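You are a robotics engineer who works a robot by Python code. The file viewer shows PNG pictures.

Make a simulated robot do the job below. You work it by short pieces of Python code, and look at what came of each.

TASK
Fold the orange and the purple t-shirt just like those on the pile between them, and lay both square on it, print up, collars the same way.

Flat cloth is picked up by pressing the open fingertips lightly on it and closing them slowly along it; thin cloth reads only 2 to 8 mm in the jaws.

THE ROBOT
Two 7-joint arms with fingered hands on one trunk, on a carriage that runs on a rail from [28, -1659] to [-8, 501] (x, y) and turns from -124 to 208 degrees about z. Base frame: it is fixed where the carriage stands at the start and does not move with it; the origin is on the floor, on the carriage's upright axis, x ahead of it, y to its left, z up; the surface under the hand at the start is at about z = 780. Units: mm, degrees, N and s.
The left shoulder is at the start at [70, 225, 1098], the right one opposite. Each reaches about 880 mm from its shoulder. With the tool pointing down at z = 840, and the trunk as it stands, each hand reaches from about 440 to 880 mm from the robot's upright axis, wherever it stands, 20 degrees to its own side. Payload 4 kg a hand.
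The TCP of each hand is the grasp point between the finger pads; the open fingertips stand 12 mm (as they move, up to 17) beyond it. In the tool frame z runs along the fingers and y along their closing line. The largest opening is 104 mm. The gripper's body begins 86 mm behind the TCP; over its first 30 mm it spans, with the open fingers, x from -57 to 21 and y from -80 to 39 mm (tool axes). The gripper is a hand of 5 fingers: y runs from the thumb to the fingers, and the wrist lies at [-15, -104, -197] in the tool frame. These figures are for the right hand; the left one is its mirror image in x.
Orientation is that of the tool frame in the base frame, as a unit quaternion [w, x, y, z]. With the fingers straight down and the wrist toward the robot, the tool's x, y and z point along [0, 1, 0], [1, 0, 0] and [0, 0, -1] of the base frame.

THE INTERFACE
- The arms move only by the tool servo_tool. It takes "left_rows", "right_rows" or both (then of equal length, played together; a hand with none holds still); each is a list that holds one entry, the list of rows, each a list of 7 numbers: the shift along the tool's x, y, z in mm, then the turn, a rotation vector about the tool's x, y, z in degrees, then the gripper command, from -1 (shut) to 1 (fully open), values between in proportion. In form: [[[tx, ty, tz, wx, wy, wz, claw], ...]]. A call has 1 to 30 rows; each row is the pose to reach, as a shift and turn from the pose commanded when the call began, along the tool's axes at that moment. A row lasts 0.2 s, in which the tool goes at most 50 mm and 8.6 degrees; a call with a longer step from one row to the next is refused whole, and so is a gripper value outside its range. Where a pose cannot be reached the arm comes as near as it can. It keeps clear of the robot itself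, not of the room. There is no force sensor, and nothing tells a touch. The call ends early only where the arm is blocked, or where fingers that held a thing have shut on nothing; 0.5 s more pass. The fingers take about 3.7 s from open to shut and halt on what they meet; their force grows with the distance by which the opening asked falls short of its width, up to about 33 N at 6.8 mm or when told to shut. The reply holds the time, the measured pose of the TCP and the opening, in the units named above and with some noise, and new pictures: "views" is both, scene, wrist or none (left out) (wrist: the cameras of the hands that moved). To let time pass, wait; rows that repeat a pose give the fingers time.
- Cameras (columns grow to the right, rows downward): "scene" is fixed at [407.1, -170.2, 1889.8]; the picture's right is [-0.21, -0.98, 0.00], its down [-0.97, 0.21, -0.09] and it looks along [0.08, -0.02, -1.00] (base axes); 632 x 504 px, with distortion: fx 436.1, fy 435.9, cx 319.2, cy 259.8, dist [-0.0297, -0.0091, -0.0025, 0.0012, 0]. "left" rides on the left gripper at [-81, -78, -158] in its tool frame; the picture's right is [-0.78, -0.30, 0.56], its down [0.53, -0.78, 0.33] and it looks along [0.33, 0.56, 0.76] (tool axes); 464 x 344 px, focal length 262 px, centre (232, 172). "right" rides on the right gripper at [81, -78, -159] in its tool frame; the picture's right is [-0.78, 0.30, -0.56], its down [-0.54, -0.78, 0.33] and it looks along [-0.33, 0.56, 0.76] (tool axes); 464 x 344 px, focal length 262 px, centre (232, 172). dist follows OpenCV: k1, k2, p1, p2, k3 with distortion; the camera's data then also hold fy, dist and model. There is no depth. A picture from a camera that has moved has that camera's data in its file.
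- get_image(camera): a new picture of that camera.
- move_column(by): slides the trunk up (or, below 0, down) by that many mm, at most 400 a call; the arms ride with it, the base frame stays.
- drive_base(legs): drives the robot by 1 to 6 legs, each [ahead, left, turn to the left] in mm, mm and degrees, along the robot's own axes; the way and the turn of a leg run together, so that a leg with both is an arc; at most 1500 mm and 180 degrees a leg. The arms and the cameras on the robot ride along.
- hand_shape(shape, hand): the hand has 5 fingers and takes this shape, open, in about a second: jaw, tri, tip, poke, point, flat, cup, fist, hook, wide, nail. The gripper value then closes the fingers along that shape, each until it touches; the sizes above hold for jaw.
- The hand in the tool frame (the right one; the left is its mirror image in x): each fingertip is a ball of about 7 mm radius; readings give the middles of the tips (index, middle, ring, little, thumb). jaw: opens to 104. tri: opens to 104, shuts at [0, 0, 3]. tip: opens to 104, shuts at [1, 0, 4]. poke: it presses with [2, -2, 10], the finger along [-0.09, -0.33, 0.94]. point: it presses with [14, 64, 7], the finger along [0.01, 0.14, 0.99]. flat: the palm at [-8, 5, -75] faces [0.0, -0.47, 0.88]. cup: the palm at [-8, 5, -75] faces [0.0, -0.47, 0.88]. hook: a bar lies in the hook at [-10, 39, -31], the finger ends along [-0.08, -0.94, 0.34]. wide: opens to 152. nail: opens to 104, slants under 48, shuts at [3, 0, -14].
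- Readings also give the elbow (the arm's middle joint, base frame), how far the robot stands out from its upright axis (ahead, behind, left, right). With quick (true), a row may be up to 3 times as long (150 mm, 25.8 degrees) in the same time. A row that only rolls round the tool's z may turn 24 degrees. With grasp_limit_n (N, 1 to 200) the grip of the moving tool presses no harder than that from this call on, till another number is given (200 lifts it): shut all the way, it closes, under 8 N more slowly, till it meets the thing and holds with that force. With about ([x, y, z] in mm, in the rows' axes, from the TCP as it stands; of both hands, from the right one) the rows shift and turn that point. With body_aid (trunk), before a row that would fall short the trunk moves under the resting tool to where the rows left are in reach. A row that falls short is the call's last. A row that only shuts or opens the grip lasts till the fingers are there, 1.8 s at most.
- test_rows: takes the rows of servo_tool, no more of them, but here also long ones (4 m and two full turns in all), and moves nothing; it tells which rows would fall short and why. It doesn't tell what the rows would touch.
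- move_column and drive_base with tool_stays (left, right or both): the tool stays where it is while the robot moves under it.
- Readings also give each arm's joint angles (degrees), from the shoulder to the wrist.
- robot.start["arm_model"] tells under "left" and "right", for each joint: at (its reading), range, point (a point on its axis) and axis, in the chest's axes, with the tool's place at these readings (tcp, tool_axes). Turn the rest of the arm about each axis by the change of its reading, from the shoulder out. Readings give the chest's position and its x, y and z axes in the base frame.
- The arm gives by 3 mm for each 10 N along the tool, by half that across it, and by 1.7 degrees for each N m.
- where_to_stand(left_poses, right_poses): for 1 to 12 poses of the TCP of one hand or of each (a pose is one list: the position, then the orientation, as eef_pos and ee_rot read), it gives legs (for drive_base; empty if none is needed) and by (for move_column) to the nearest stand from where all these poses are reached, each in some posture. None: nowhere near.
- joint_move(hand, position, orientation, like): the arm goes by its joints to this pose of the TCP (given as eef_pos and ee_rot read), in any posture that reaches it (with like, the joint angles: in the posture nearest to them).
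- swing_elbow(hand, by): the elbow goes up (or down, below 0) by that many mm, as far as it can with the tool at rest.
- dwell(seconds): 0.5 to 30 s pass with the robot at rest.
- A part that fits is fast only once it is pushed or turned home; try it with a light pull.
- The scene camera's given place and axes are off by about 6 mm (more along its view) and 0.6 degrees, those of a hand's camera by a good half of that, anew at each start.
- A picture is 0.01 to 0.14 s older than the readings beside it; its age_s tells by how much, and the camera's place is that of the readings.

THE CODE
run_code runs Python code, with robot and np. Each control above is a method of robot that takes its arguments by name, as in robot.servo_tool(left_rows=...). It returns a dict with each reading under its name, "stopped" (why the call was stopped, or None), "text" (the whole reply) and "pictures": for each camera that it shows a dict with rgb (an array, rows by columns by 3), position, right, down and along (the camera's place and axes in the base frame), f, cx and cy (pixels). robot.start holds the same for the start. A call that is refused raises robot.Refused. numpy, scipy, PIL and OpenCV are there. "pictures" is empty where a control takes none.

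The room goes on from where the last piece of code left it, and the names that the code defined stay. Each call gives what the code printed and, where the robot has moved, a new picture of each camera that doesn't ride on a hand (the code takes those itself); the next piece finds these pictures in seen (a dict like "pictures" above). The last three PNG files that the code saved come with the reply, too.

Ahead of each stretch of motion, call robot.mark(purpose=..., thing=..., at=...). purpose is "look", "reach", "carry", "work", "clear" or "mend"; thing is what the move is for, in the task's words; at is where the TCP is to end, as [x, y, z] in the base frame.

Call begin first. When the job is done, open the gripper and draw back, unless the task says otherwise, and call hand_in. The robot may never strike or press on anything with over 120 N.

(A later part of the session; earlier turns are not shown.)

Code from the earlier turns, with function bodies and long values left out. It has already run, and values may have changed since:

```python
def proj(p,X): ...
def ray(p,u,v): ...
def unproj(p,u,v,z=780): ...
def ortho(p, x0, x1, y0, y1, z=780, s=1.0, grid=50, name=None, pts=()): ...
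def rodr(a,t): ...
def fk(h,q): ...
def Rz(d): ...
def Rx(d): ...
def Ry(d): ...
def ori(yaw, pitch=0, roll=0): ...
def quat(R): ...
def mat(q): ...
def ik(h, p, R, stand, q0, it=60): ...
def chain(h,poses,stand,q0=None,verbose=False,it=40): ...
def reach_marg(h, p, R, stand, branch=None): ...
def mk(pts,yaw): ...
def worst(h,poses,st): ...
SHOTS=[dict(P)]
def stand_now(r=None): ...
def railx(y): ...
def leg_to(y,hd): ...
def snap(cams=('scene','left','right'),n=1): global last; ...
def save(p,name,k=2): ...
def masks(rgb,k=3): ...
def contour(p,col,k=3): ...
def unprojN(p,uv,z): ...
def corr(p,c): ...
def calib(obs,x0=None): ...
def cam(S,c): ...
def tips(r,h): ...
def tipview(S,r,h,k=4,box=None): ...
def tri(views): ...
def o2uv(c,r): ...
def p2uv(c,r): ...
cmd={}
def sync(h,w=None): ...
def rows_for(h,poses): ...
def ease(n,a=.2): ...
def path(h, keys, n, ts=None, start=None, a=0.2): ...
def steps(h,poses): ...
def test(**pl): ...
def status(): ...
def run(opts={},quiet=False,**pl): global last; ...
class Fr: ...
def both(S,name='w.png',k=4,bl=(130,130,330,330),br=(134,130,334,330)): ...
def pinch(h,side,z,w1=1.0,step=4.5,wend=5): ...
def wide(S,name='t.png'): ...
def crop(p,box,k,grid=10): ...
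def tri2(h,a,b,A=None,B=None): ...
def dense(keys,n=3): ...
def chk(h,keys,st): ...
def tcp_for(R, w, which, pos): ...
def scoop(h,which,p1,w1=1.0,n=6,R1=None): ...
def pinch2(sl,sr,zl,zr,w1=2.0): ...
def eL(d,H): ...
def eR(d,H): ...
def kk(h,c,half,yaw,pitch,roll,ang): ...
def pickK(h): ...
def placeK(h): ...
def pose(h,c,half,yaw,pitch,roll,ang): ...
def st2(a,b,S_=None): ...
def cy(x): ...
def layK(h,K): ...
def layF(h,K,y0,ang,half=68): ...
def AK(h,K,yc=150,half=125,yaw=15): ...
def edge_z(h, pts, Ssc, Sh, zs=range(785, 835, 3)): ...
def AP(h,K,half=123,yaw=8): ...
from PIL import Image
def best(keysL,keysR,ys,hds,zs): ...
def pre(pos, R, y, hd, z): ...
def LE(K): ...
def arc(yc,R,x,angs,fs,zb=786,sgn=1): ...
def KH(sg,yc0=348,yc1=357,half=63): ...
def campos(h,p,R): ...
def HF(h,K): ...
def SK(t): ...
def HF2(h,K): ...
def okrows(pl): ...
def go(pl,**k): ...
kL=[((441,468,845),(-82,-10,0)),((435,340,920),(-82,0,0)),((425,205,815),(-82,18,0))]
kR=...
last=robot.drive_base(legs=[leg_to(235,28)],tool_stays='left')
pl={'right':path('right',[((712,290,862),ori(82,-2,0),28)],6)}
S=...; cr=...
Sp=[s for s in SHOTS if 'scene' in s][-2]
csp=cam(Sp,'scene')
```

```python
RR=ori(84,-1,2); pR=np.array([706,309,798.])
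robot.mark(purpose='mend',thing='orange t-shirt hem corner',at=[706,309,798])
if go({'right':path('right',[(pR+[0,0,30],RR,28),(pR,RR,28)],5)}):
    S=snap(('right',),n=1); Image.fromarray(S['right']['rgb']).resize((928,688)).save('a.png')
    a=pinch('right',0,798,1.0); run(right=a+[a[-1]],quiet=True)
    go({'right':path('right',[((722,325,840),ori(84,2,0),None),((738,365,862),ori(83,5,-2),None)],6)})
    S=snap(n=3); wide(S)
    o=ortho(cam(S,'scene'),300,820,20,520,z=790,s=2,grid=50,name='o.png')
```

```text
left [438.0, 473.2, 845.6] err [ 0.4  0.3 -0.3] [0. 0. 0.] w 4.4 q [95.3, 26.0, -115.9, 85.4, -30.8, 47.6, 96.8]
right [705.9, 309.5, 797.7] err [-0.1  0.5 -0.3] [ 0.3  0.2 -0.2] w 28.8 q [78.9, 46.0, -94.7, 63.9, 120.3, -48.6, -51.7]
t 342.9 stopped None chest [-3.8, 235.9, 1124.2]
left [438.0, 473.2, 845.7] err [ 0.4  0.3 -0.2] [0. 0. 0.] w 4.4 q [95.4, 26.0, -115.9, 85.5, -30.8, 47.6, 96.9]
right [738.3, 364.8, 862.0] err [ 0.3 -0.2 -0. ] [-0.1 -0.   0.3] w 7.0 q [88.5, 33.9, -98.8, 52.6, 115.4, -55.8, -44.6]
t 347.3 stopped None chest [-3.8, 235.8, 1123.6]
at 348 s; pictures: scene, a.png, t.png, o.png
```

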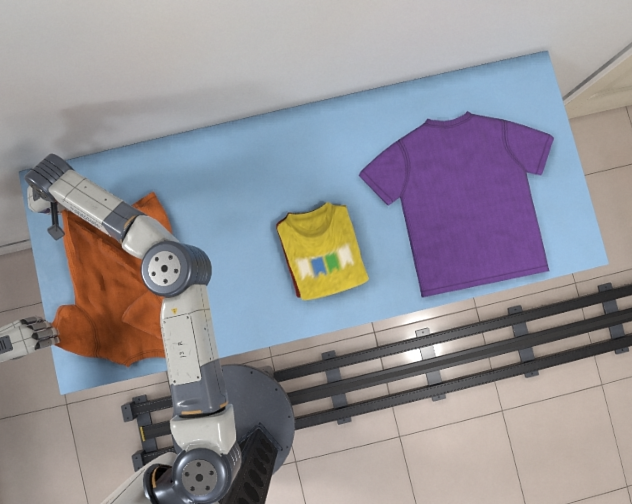

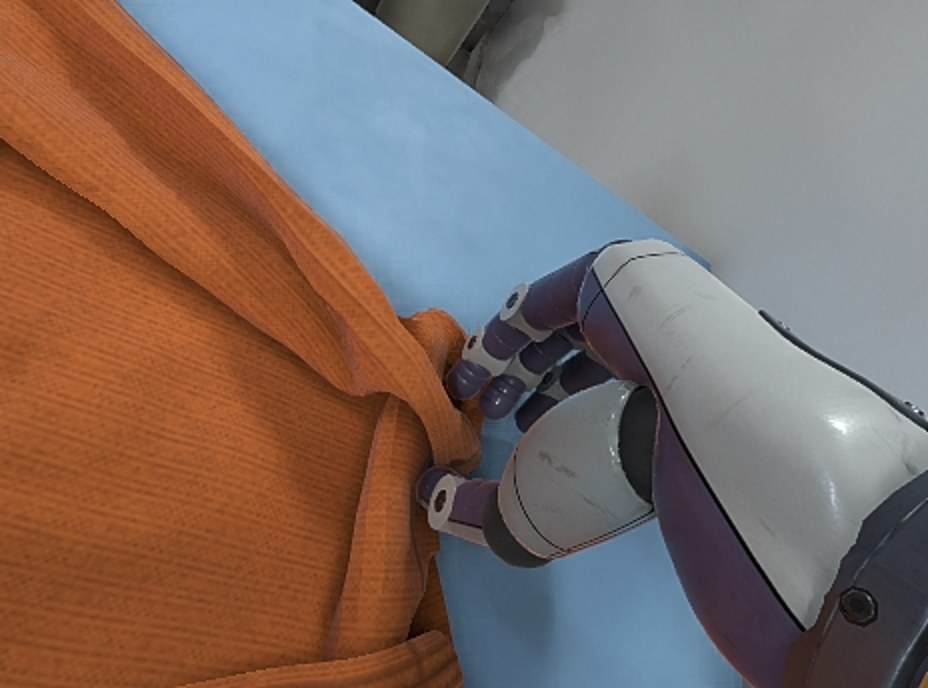

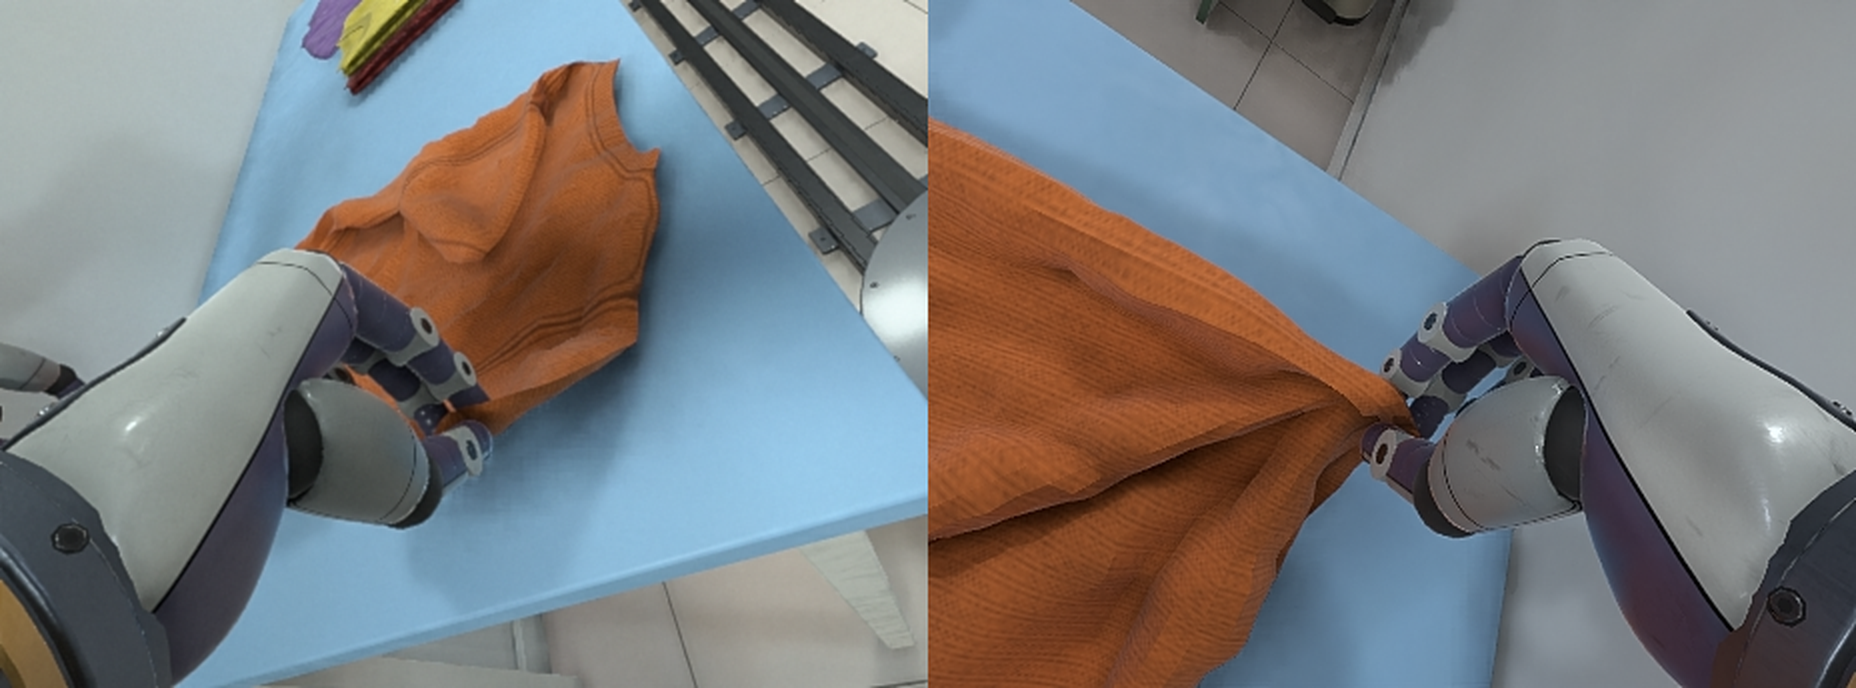

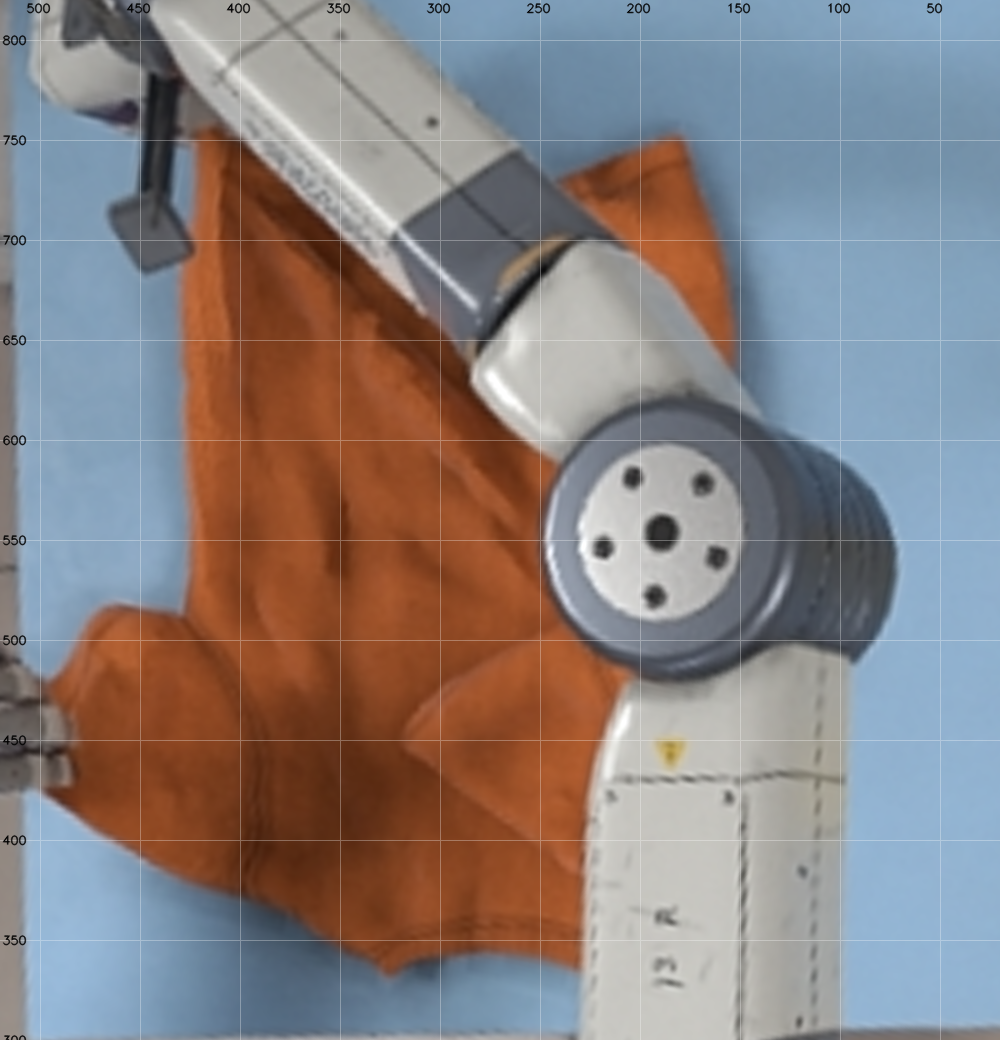

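```python
robot.mark(purpose='mend',thing='orange t-shirt hem corner',at=[748,425,818])
if go({'right':path('right',[((745,400,848),ori(83,7,-3),None),((748,425,818),ori(82,10,-3),None)],5),'left':path('left',[((446,487,838),None,None)],5)}):
    S=snap(n=4); wide(S)
    o=ortho(cam(S,'scene'),300,820,20,520,z=790,s=2,grid=50,name='o.png')
```

```text
left [446.0, 487.1, 837.9] err [ 0.   0.1 -0.1] [ 0.  0. -0.] w 4.4 q [93.8, 25.8, -115.4, 81.8, -30.5, 49.9, 94.6]
right [748.2, 424.8, 817.8] err [ 0.2 -0.2 -0.2] [-0.1  0.   0.1] w 6.8 q [83.5, 15.1, -97.6, 26.7, 113.9, -59.4, -49.8]
t 349.3 stopped None chest [-3.8, 235.8, 1123.6]
at 349 s; pictures: scene, t.png, o.png
```

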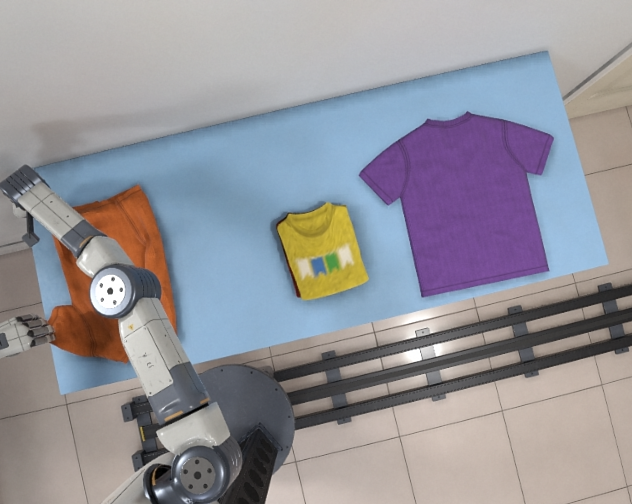

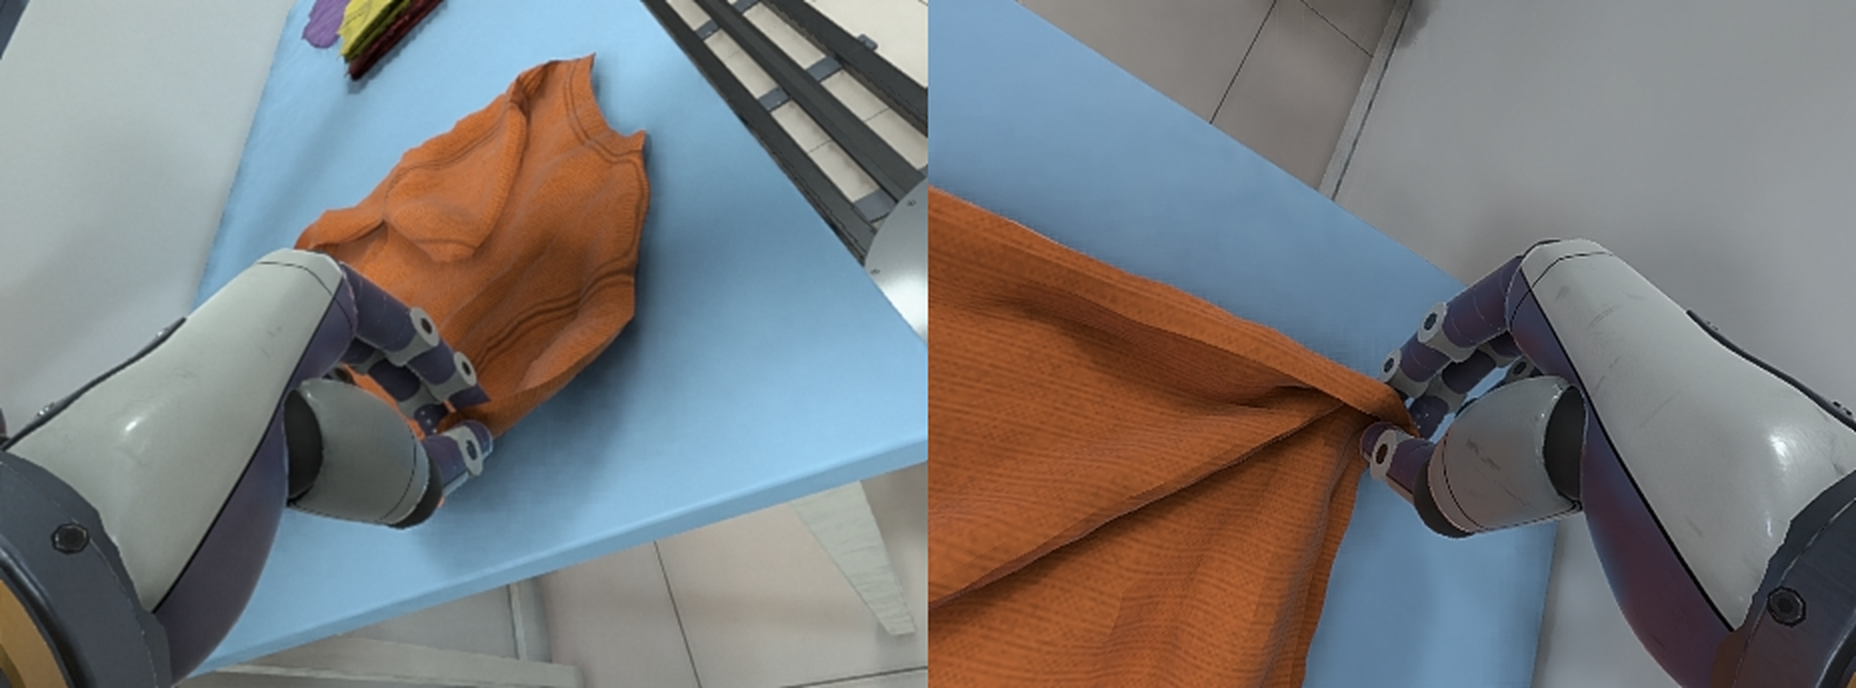

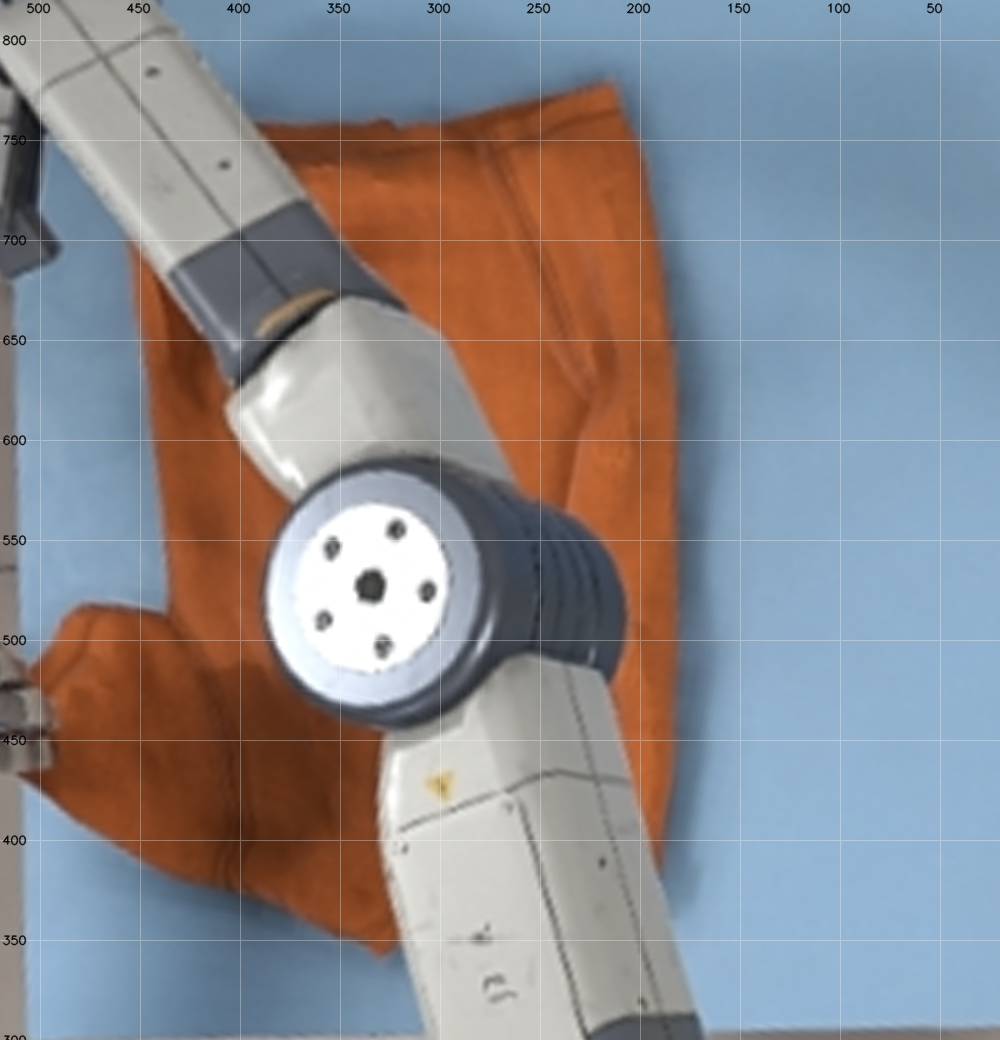

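```python
p,R,w=cmd['right']
robot.mark(purpose='mend',thing='orange t-shirt hem corner',at=[748,440,860])
if go({'right':path('right',[(p+[0,10,2],R,22),(p+[0,15,20],R,32),(p+[-2,14,42],ori(80,2,-2),30)],6)}):
    S=snap(n=4); wide(S)
    cl,cr,cs=cam(S,'left'),cam(S,'right'),cam(S,'scene')
    o=ortho(cr,640,820,330,510,z=787,s=4.5,grid=20,name='o.png')
```

```text
left [446.0, 487.3, 837.9] err [ 0.   0.3 -0.1] [ 0.  0. -0.] w 4.4 q [93.9, 25.8, -115.4, 81.8, -30.4, 49.9, 94.7]
right [746.8, 438.8, 859.5] err [ 0.8 -0.2 -0.5] [-0.2  0.  -0.1] w 30.4 q [86.7, 21.9, -97.0, 38.7, 116.4, -53.9, -43.9]
t 351.2 stopped None chest [-3.7, 236.0, 1122.9]
at 351 s; pictures: scene, t.png, o.png
```

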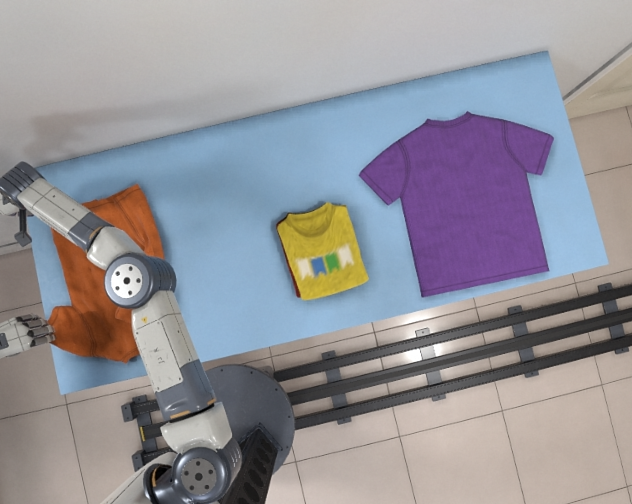

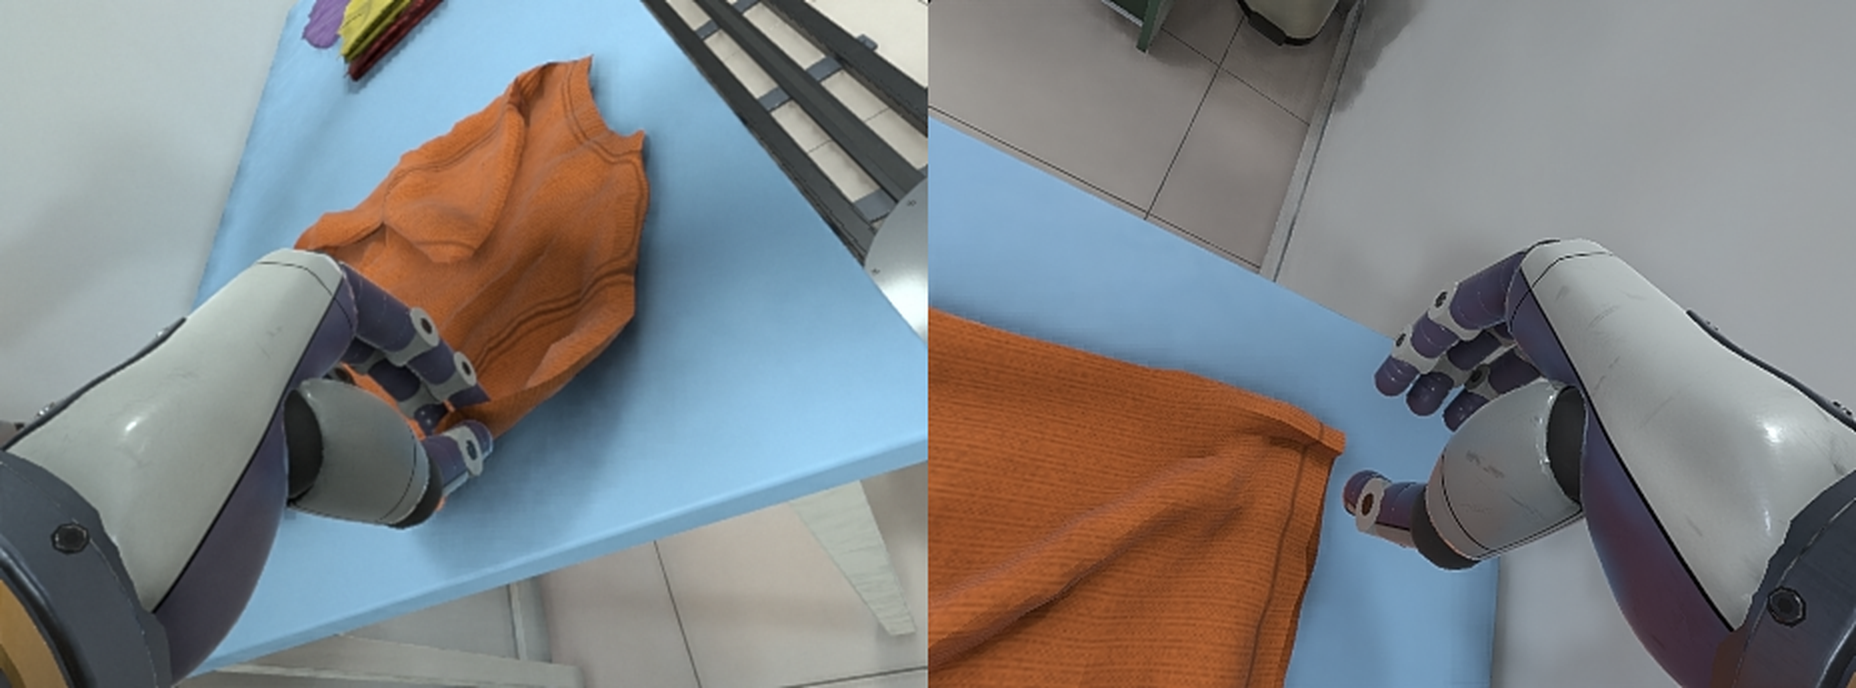

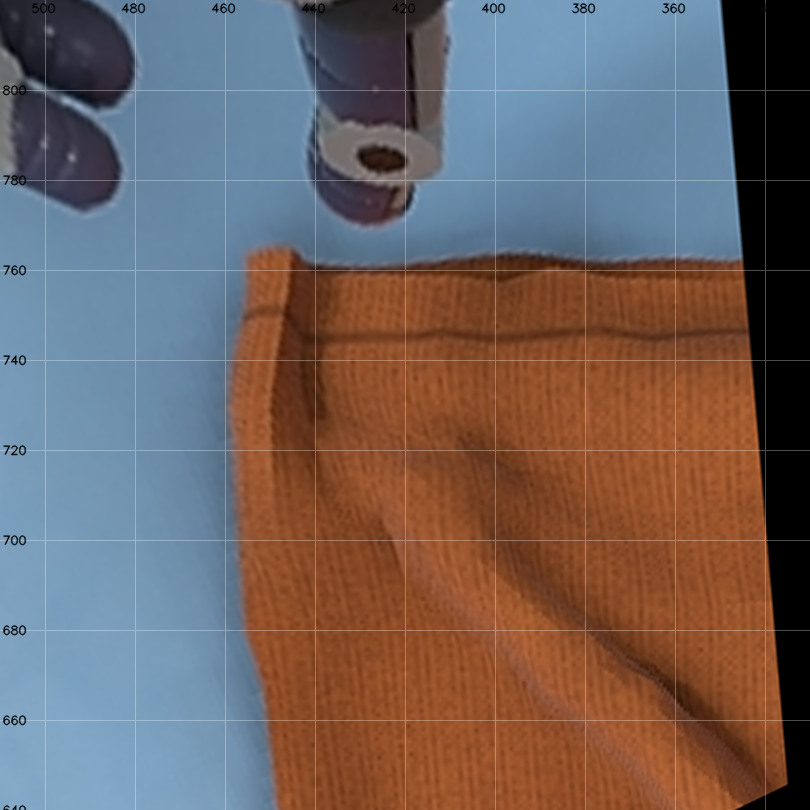

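```python
RR=ori(84,-2,2); pR=np.array([743,444,791.5])
robot.mark(purpose='mend',thing='orange t-shirt hem corner',at=[743,444,791.5])
if go({'right':path('right',[(pR+[0,0,25],RR,24),(pR,RR,24)],5)}):
    a=pinch('right',0,791.5,1.0); run(right=a+[a[-1]])
    S=snap(('right',),n=1); Image.fromarray(S['right']['rgb']).resize((928,688)).save('a.png')
    PL=[(447,468,870),(450,364,918),(453,285,882),(455,238,822)]
    PR=[(745,436,822),(747,386,848),(749,350,835),(750,330,812)]
    a=[(p,ori(-82,pt,0),None) for p,pt in zip(PL,(-7,2,10,20))]
    b=[(p,ori(84,pt,0),None) for p,pt in zip(PR,(-3,-9,-15,-22))]
    ts=[.18,.5,.77,1]
    pl={'left':path('left',a,14,ts=ts),'right':path('right',b,14,ts=ts)}
    robot.mark(purpose='work',thing='orange t-shirt',at=[455,238,822])
    if last['right_width']>2.5 if 'right_width' in last else True:
        if go(pl):
            S=snap(n=4); wide(S)
            o=ortho(cam(S,'scene'),300,820,20,520,z=790,s=2,grid=50,name='o.png')
```

```text
left [445.4, 486.9, 838.5] err [-0.6 -0.1  0.5] [ 0.  -0.1  0. ] w 4.4 q [93.9, 25.8, -115.4, 81.8, -30.4, 49.9, 94.7]
right [742.9, 444.2, 793.8] err [-0.1  0.2  2.3] [ 0.2 -0.1 -0. ] w 26.0 q [77.4, 13.9, -86.9, 19.1, 122.3, -58.0, -63.7]
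t 352.7 stopped None chest [-4.7, 235.5, 1123.0]
left [445.9, 487.2, 838.0] err [-0.1  0.2  0. ] [ 0.  0. -0.] w 4.4 q [93.9, 25.8, -115.4, 81.8, -30.4, 49.9, 94.7]
right [743.3, 444.0, 791.6] err [0.3 0.  0.1] [ 0.1 -0.1 -0. ] w 8.8 q [77.3, 14.0, -87.0, 19.3, 122.3, -57.8, -63.7]
t 354.6 stopped None chest [-3.9, 235.8, 1122.9]
left [455.3, 237.8, 821.2] err [ 0.3 -0.2 -0.8] [-0.1 -0.2  0.1] w 4.4 q [98.6, -18.5, -114.9, 72.1, -63.4, 51.6, 150.1]
right [750.4, 330.7, 811.9] err [ 0.4  0.7 -0.1] [-0.1 -0.2 -0.1] w 7.7 q [66.9, 43.6, -75.9, 51.6, 136.9, -48.3, -77.7]
t 357.9 stopped None chest [-3.7, 235.9, 1123.4]
at 358 s; pictures: scene, a.png, t.png, o.png
```

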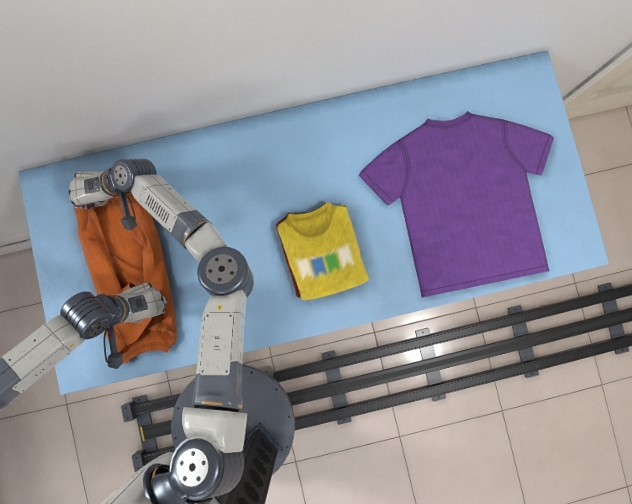

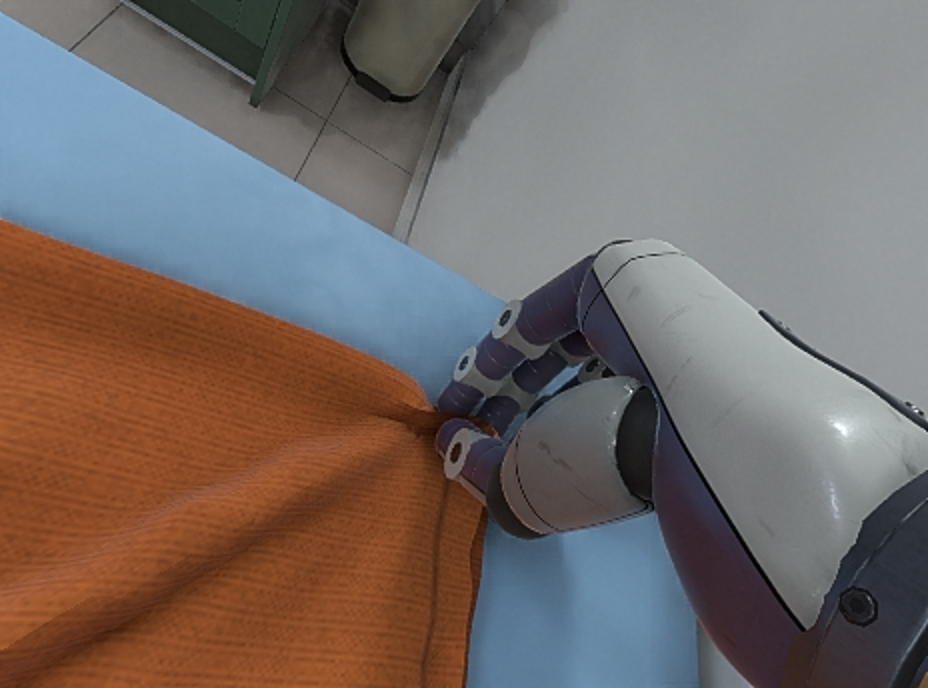

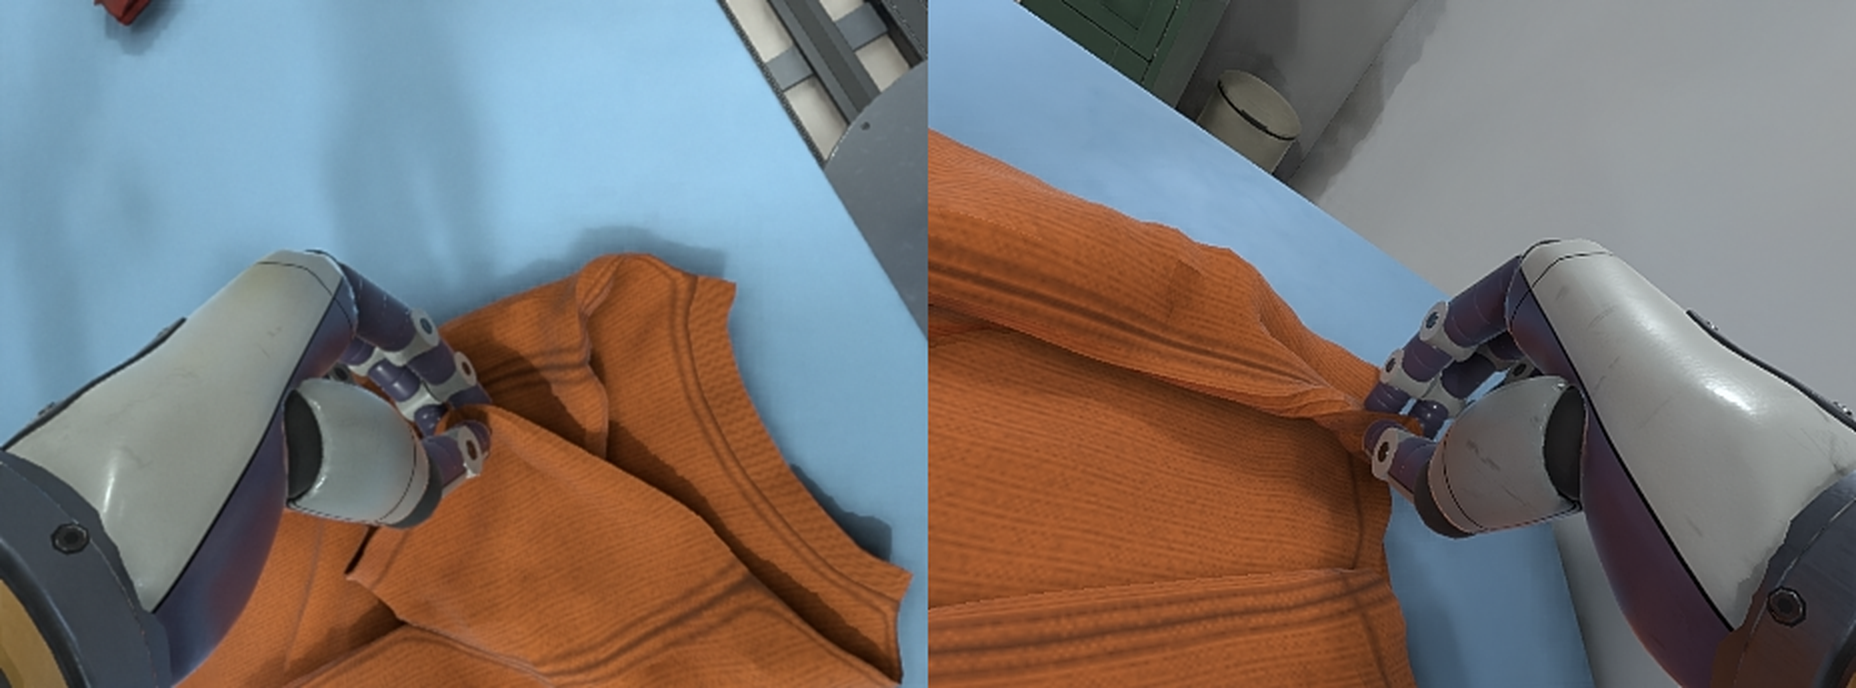

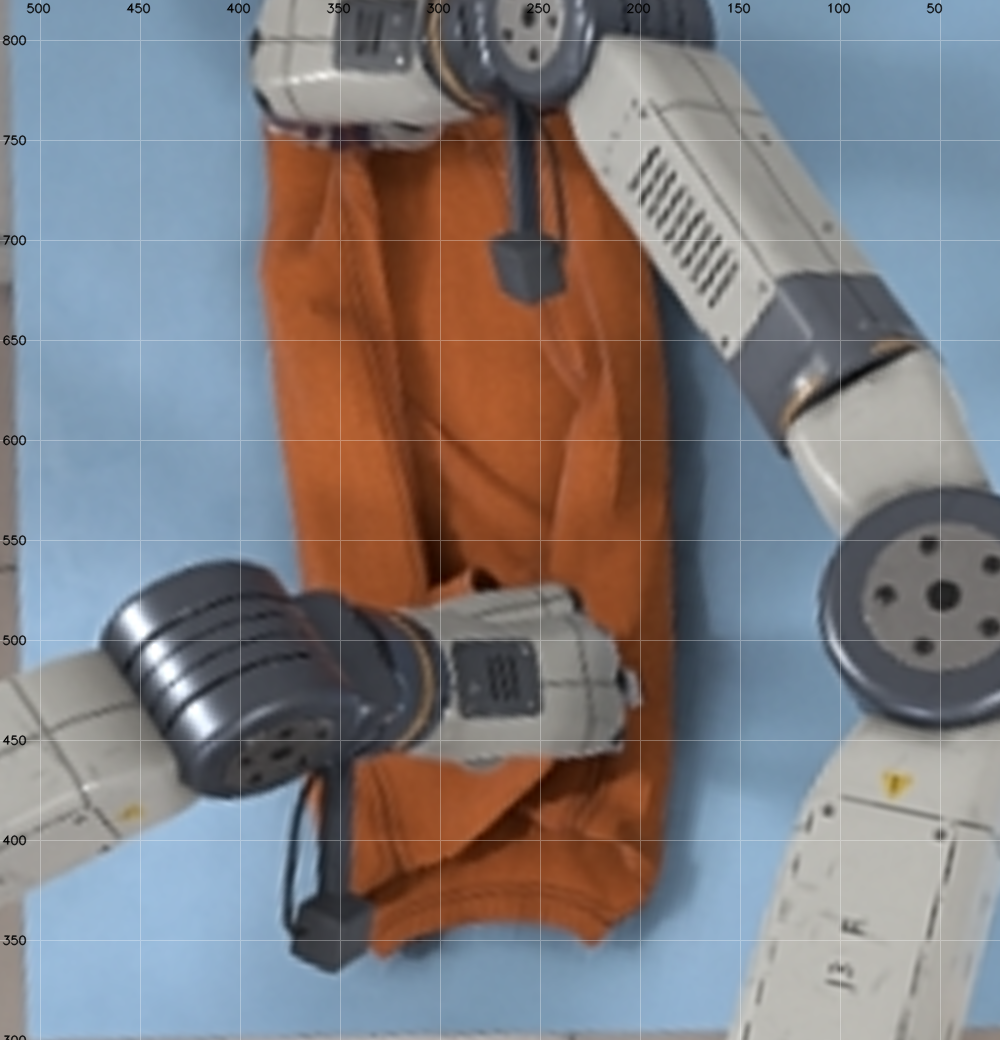

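```python
robot.mark(purpose='clear',thing='orange t-shirt',at=[480,420,900])
p,R,w=cmd['left']; a=[(p+[0,-8,-3],R,20),(p+[0,-12,16],R,32),(p+[5,10,62],ori(-78,10,0),32),((520,430,905),ori(-45,0,0),32)]
p,R,w=cmd['right']; b=[(p+[0,-9,0],R,20),(p+[0,-14,20],R,32),(p+[-10,-35,62],ori(84,-10,0),32),((660,190,880),ori(84,-2,2),30)]
ts=[.17,.32,.52,1]
if go({'left':path('left',a,15,ts=ts),'right':path('right',b,15,ts=ts)}):
    S=snap(n=4); wide(S)
    o=ortho(cam(S,'scene'),300,820,60,480,z=790,s=2,grid=50,name='o.png')
```

```text
left [520.6, 430.1, 904.3] err [ 0.6  0.1 -0.7] [ 0. -0.  0.] w 30.8 q [93.1, 17.9, -98.2, 86.1, -81.8, 46.3, 172.1]
right [660.2, 189.8, 880.0] err [ 0.2 -0.2  0. ] [ 0.3 -0.2 -0.2] w 29.0 q [83.4, 69.8, -90.1, 87.0, 117.9, -55.5, -48.4]
t 362.0 stopped None chest [-3.8, 235.7, 1124.6]
at 362 s; pictures: scene, t.png, o.png
```

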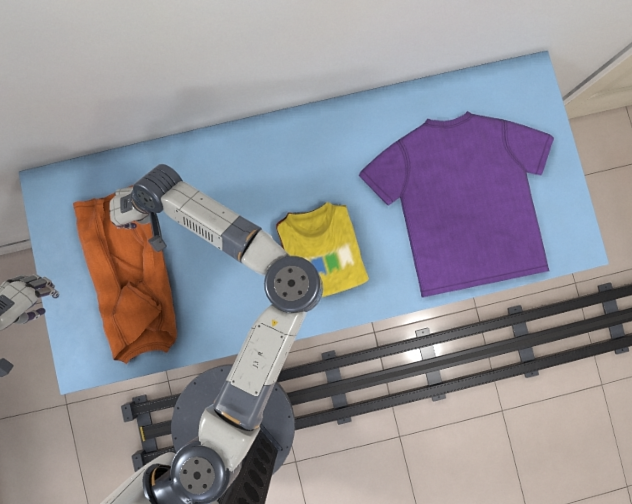

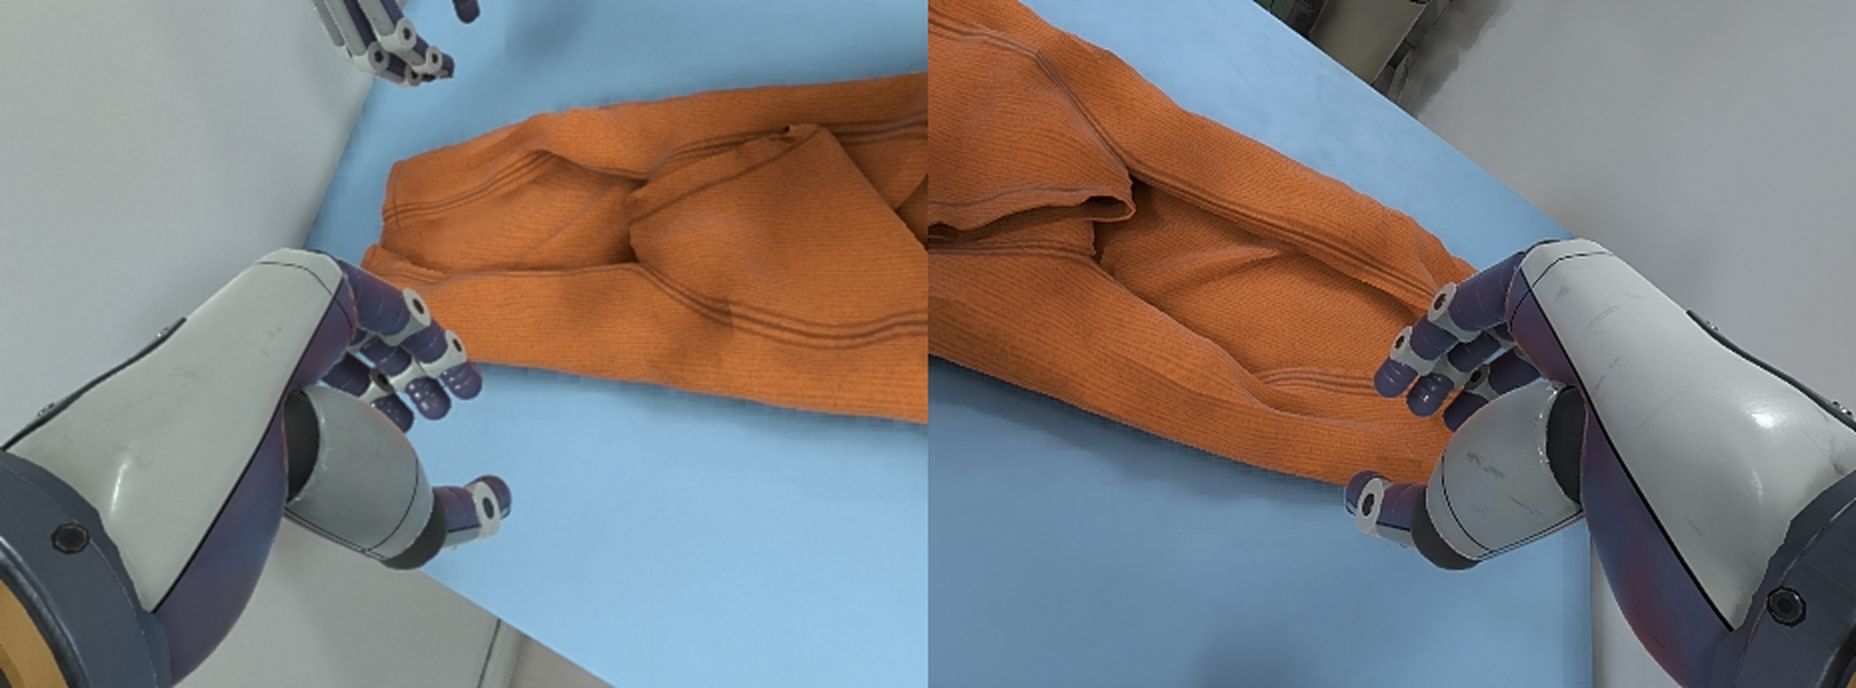

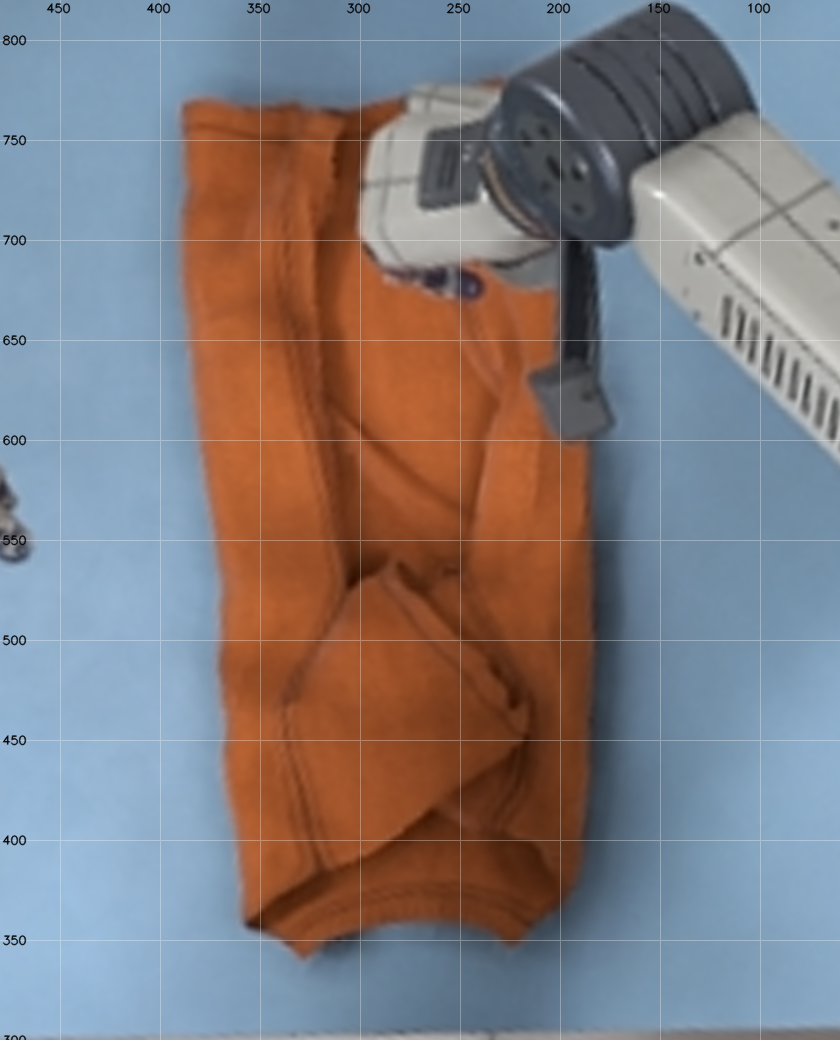

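```python
cl,cr,cs=cam(S,'left'),cam(S,'right'),cam(S,'scene')
print(st2((272,75),(168,190)), st2((322,90),(85,131)))
RR=ori(88,-1,2); pR=np.array([603,222,799.])
robot.mark(purpose='mend',thing='orange t-shirt right flap',at=[603,250,815])
if go({'right':path('right',[(pR+[8,-3,35],RR,28),(pR,RR,28)],6)}):
    S=snap(('left','right'),n=1); wide(S,'a.png')
    a=pinch('right',0,799,1.0); run(right=a+[a[-1]],quiet=True)
    go({'right':path('right',[((603,238,828),ori(88,6,2),None),((603,256,820),ori(88,16,2),None)],5)})
    S=snap(n=3); wide(S)
    o=ortho(cam(S,'scene'),300,820,60,480,z=790,s=2,grid=50,name='o.png')
```

```text
(array([622.3, 224.4, 796.3]), np.float64(9.0)) (array([536.2, 248.5, 794.5]), np.float64(1.1))
left [520.4, 430.0, 904.4] err [ 0.4  0.  -0.6] [ 0.  -0.1  0. ] w 30.8 q [93.1, 17.9, -98.1, 86.1, -81.8, 46.4, 172.2]
right [603.0, 222.2, 799.1] err [-0.   0.2  0.1] [ 0.2 -0.2  0. ] w 26.8 q [76.8, 68.1, -95.2, 95.0, 113.0, -43.8, -47.0]
t 363.6 stopped None chest [-3.9, 236.0, 1123.9]
left [520.6, 429.9, 904.5] err [ 0.6 -0.1 -0.5] [ 0.1 -0.1  0. ] w 30.8 q [93.1, 17.9, -98.1, 86.1, -81.8, 46.4, 172.2]
right [603.5, 256.2, 820.3] err [0.5 0.2 0.3] [-0.  -0.1 -0. ] w 7.7 q [86.0, 55.9, -99.0, 92.4, 98.0, -59.2, -25.6]
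t 367.8 stopped None chest [-3.8, 235.8, 1123.9]
at 368 s; pictures: scene, a.png, t.png, o.png
```

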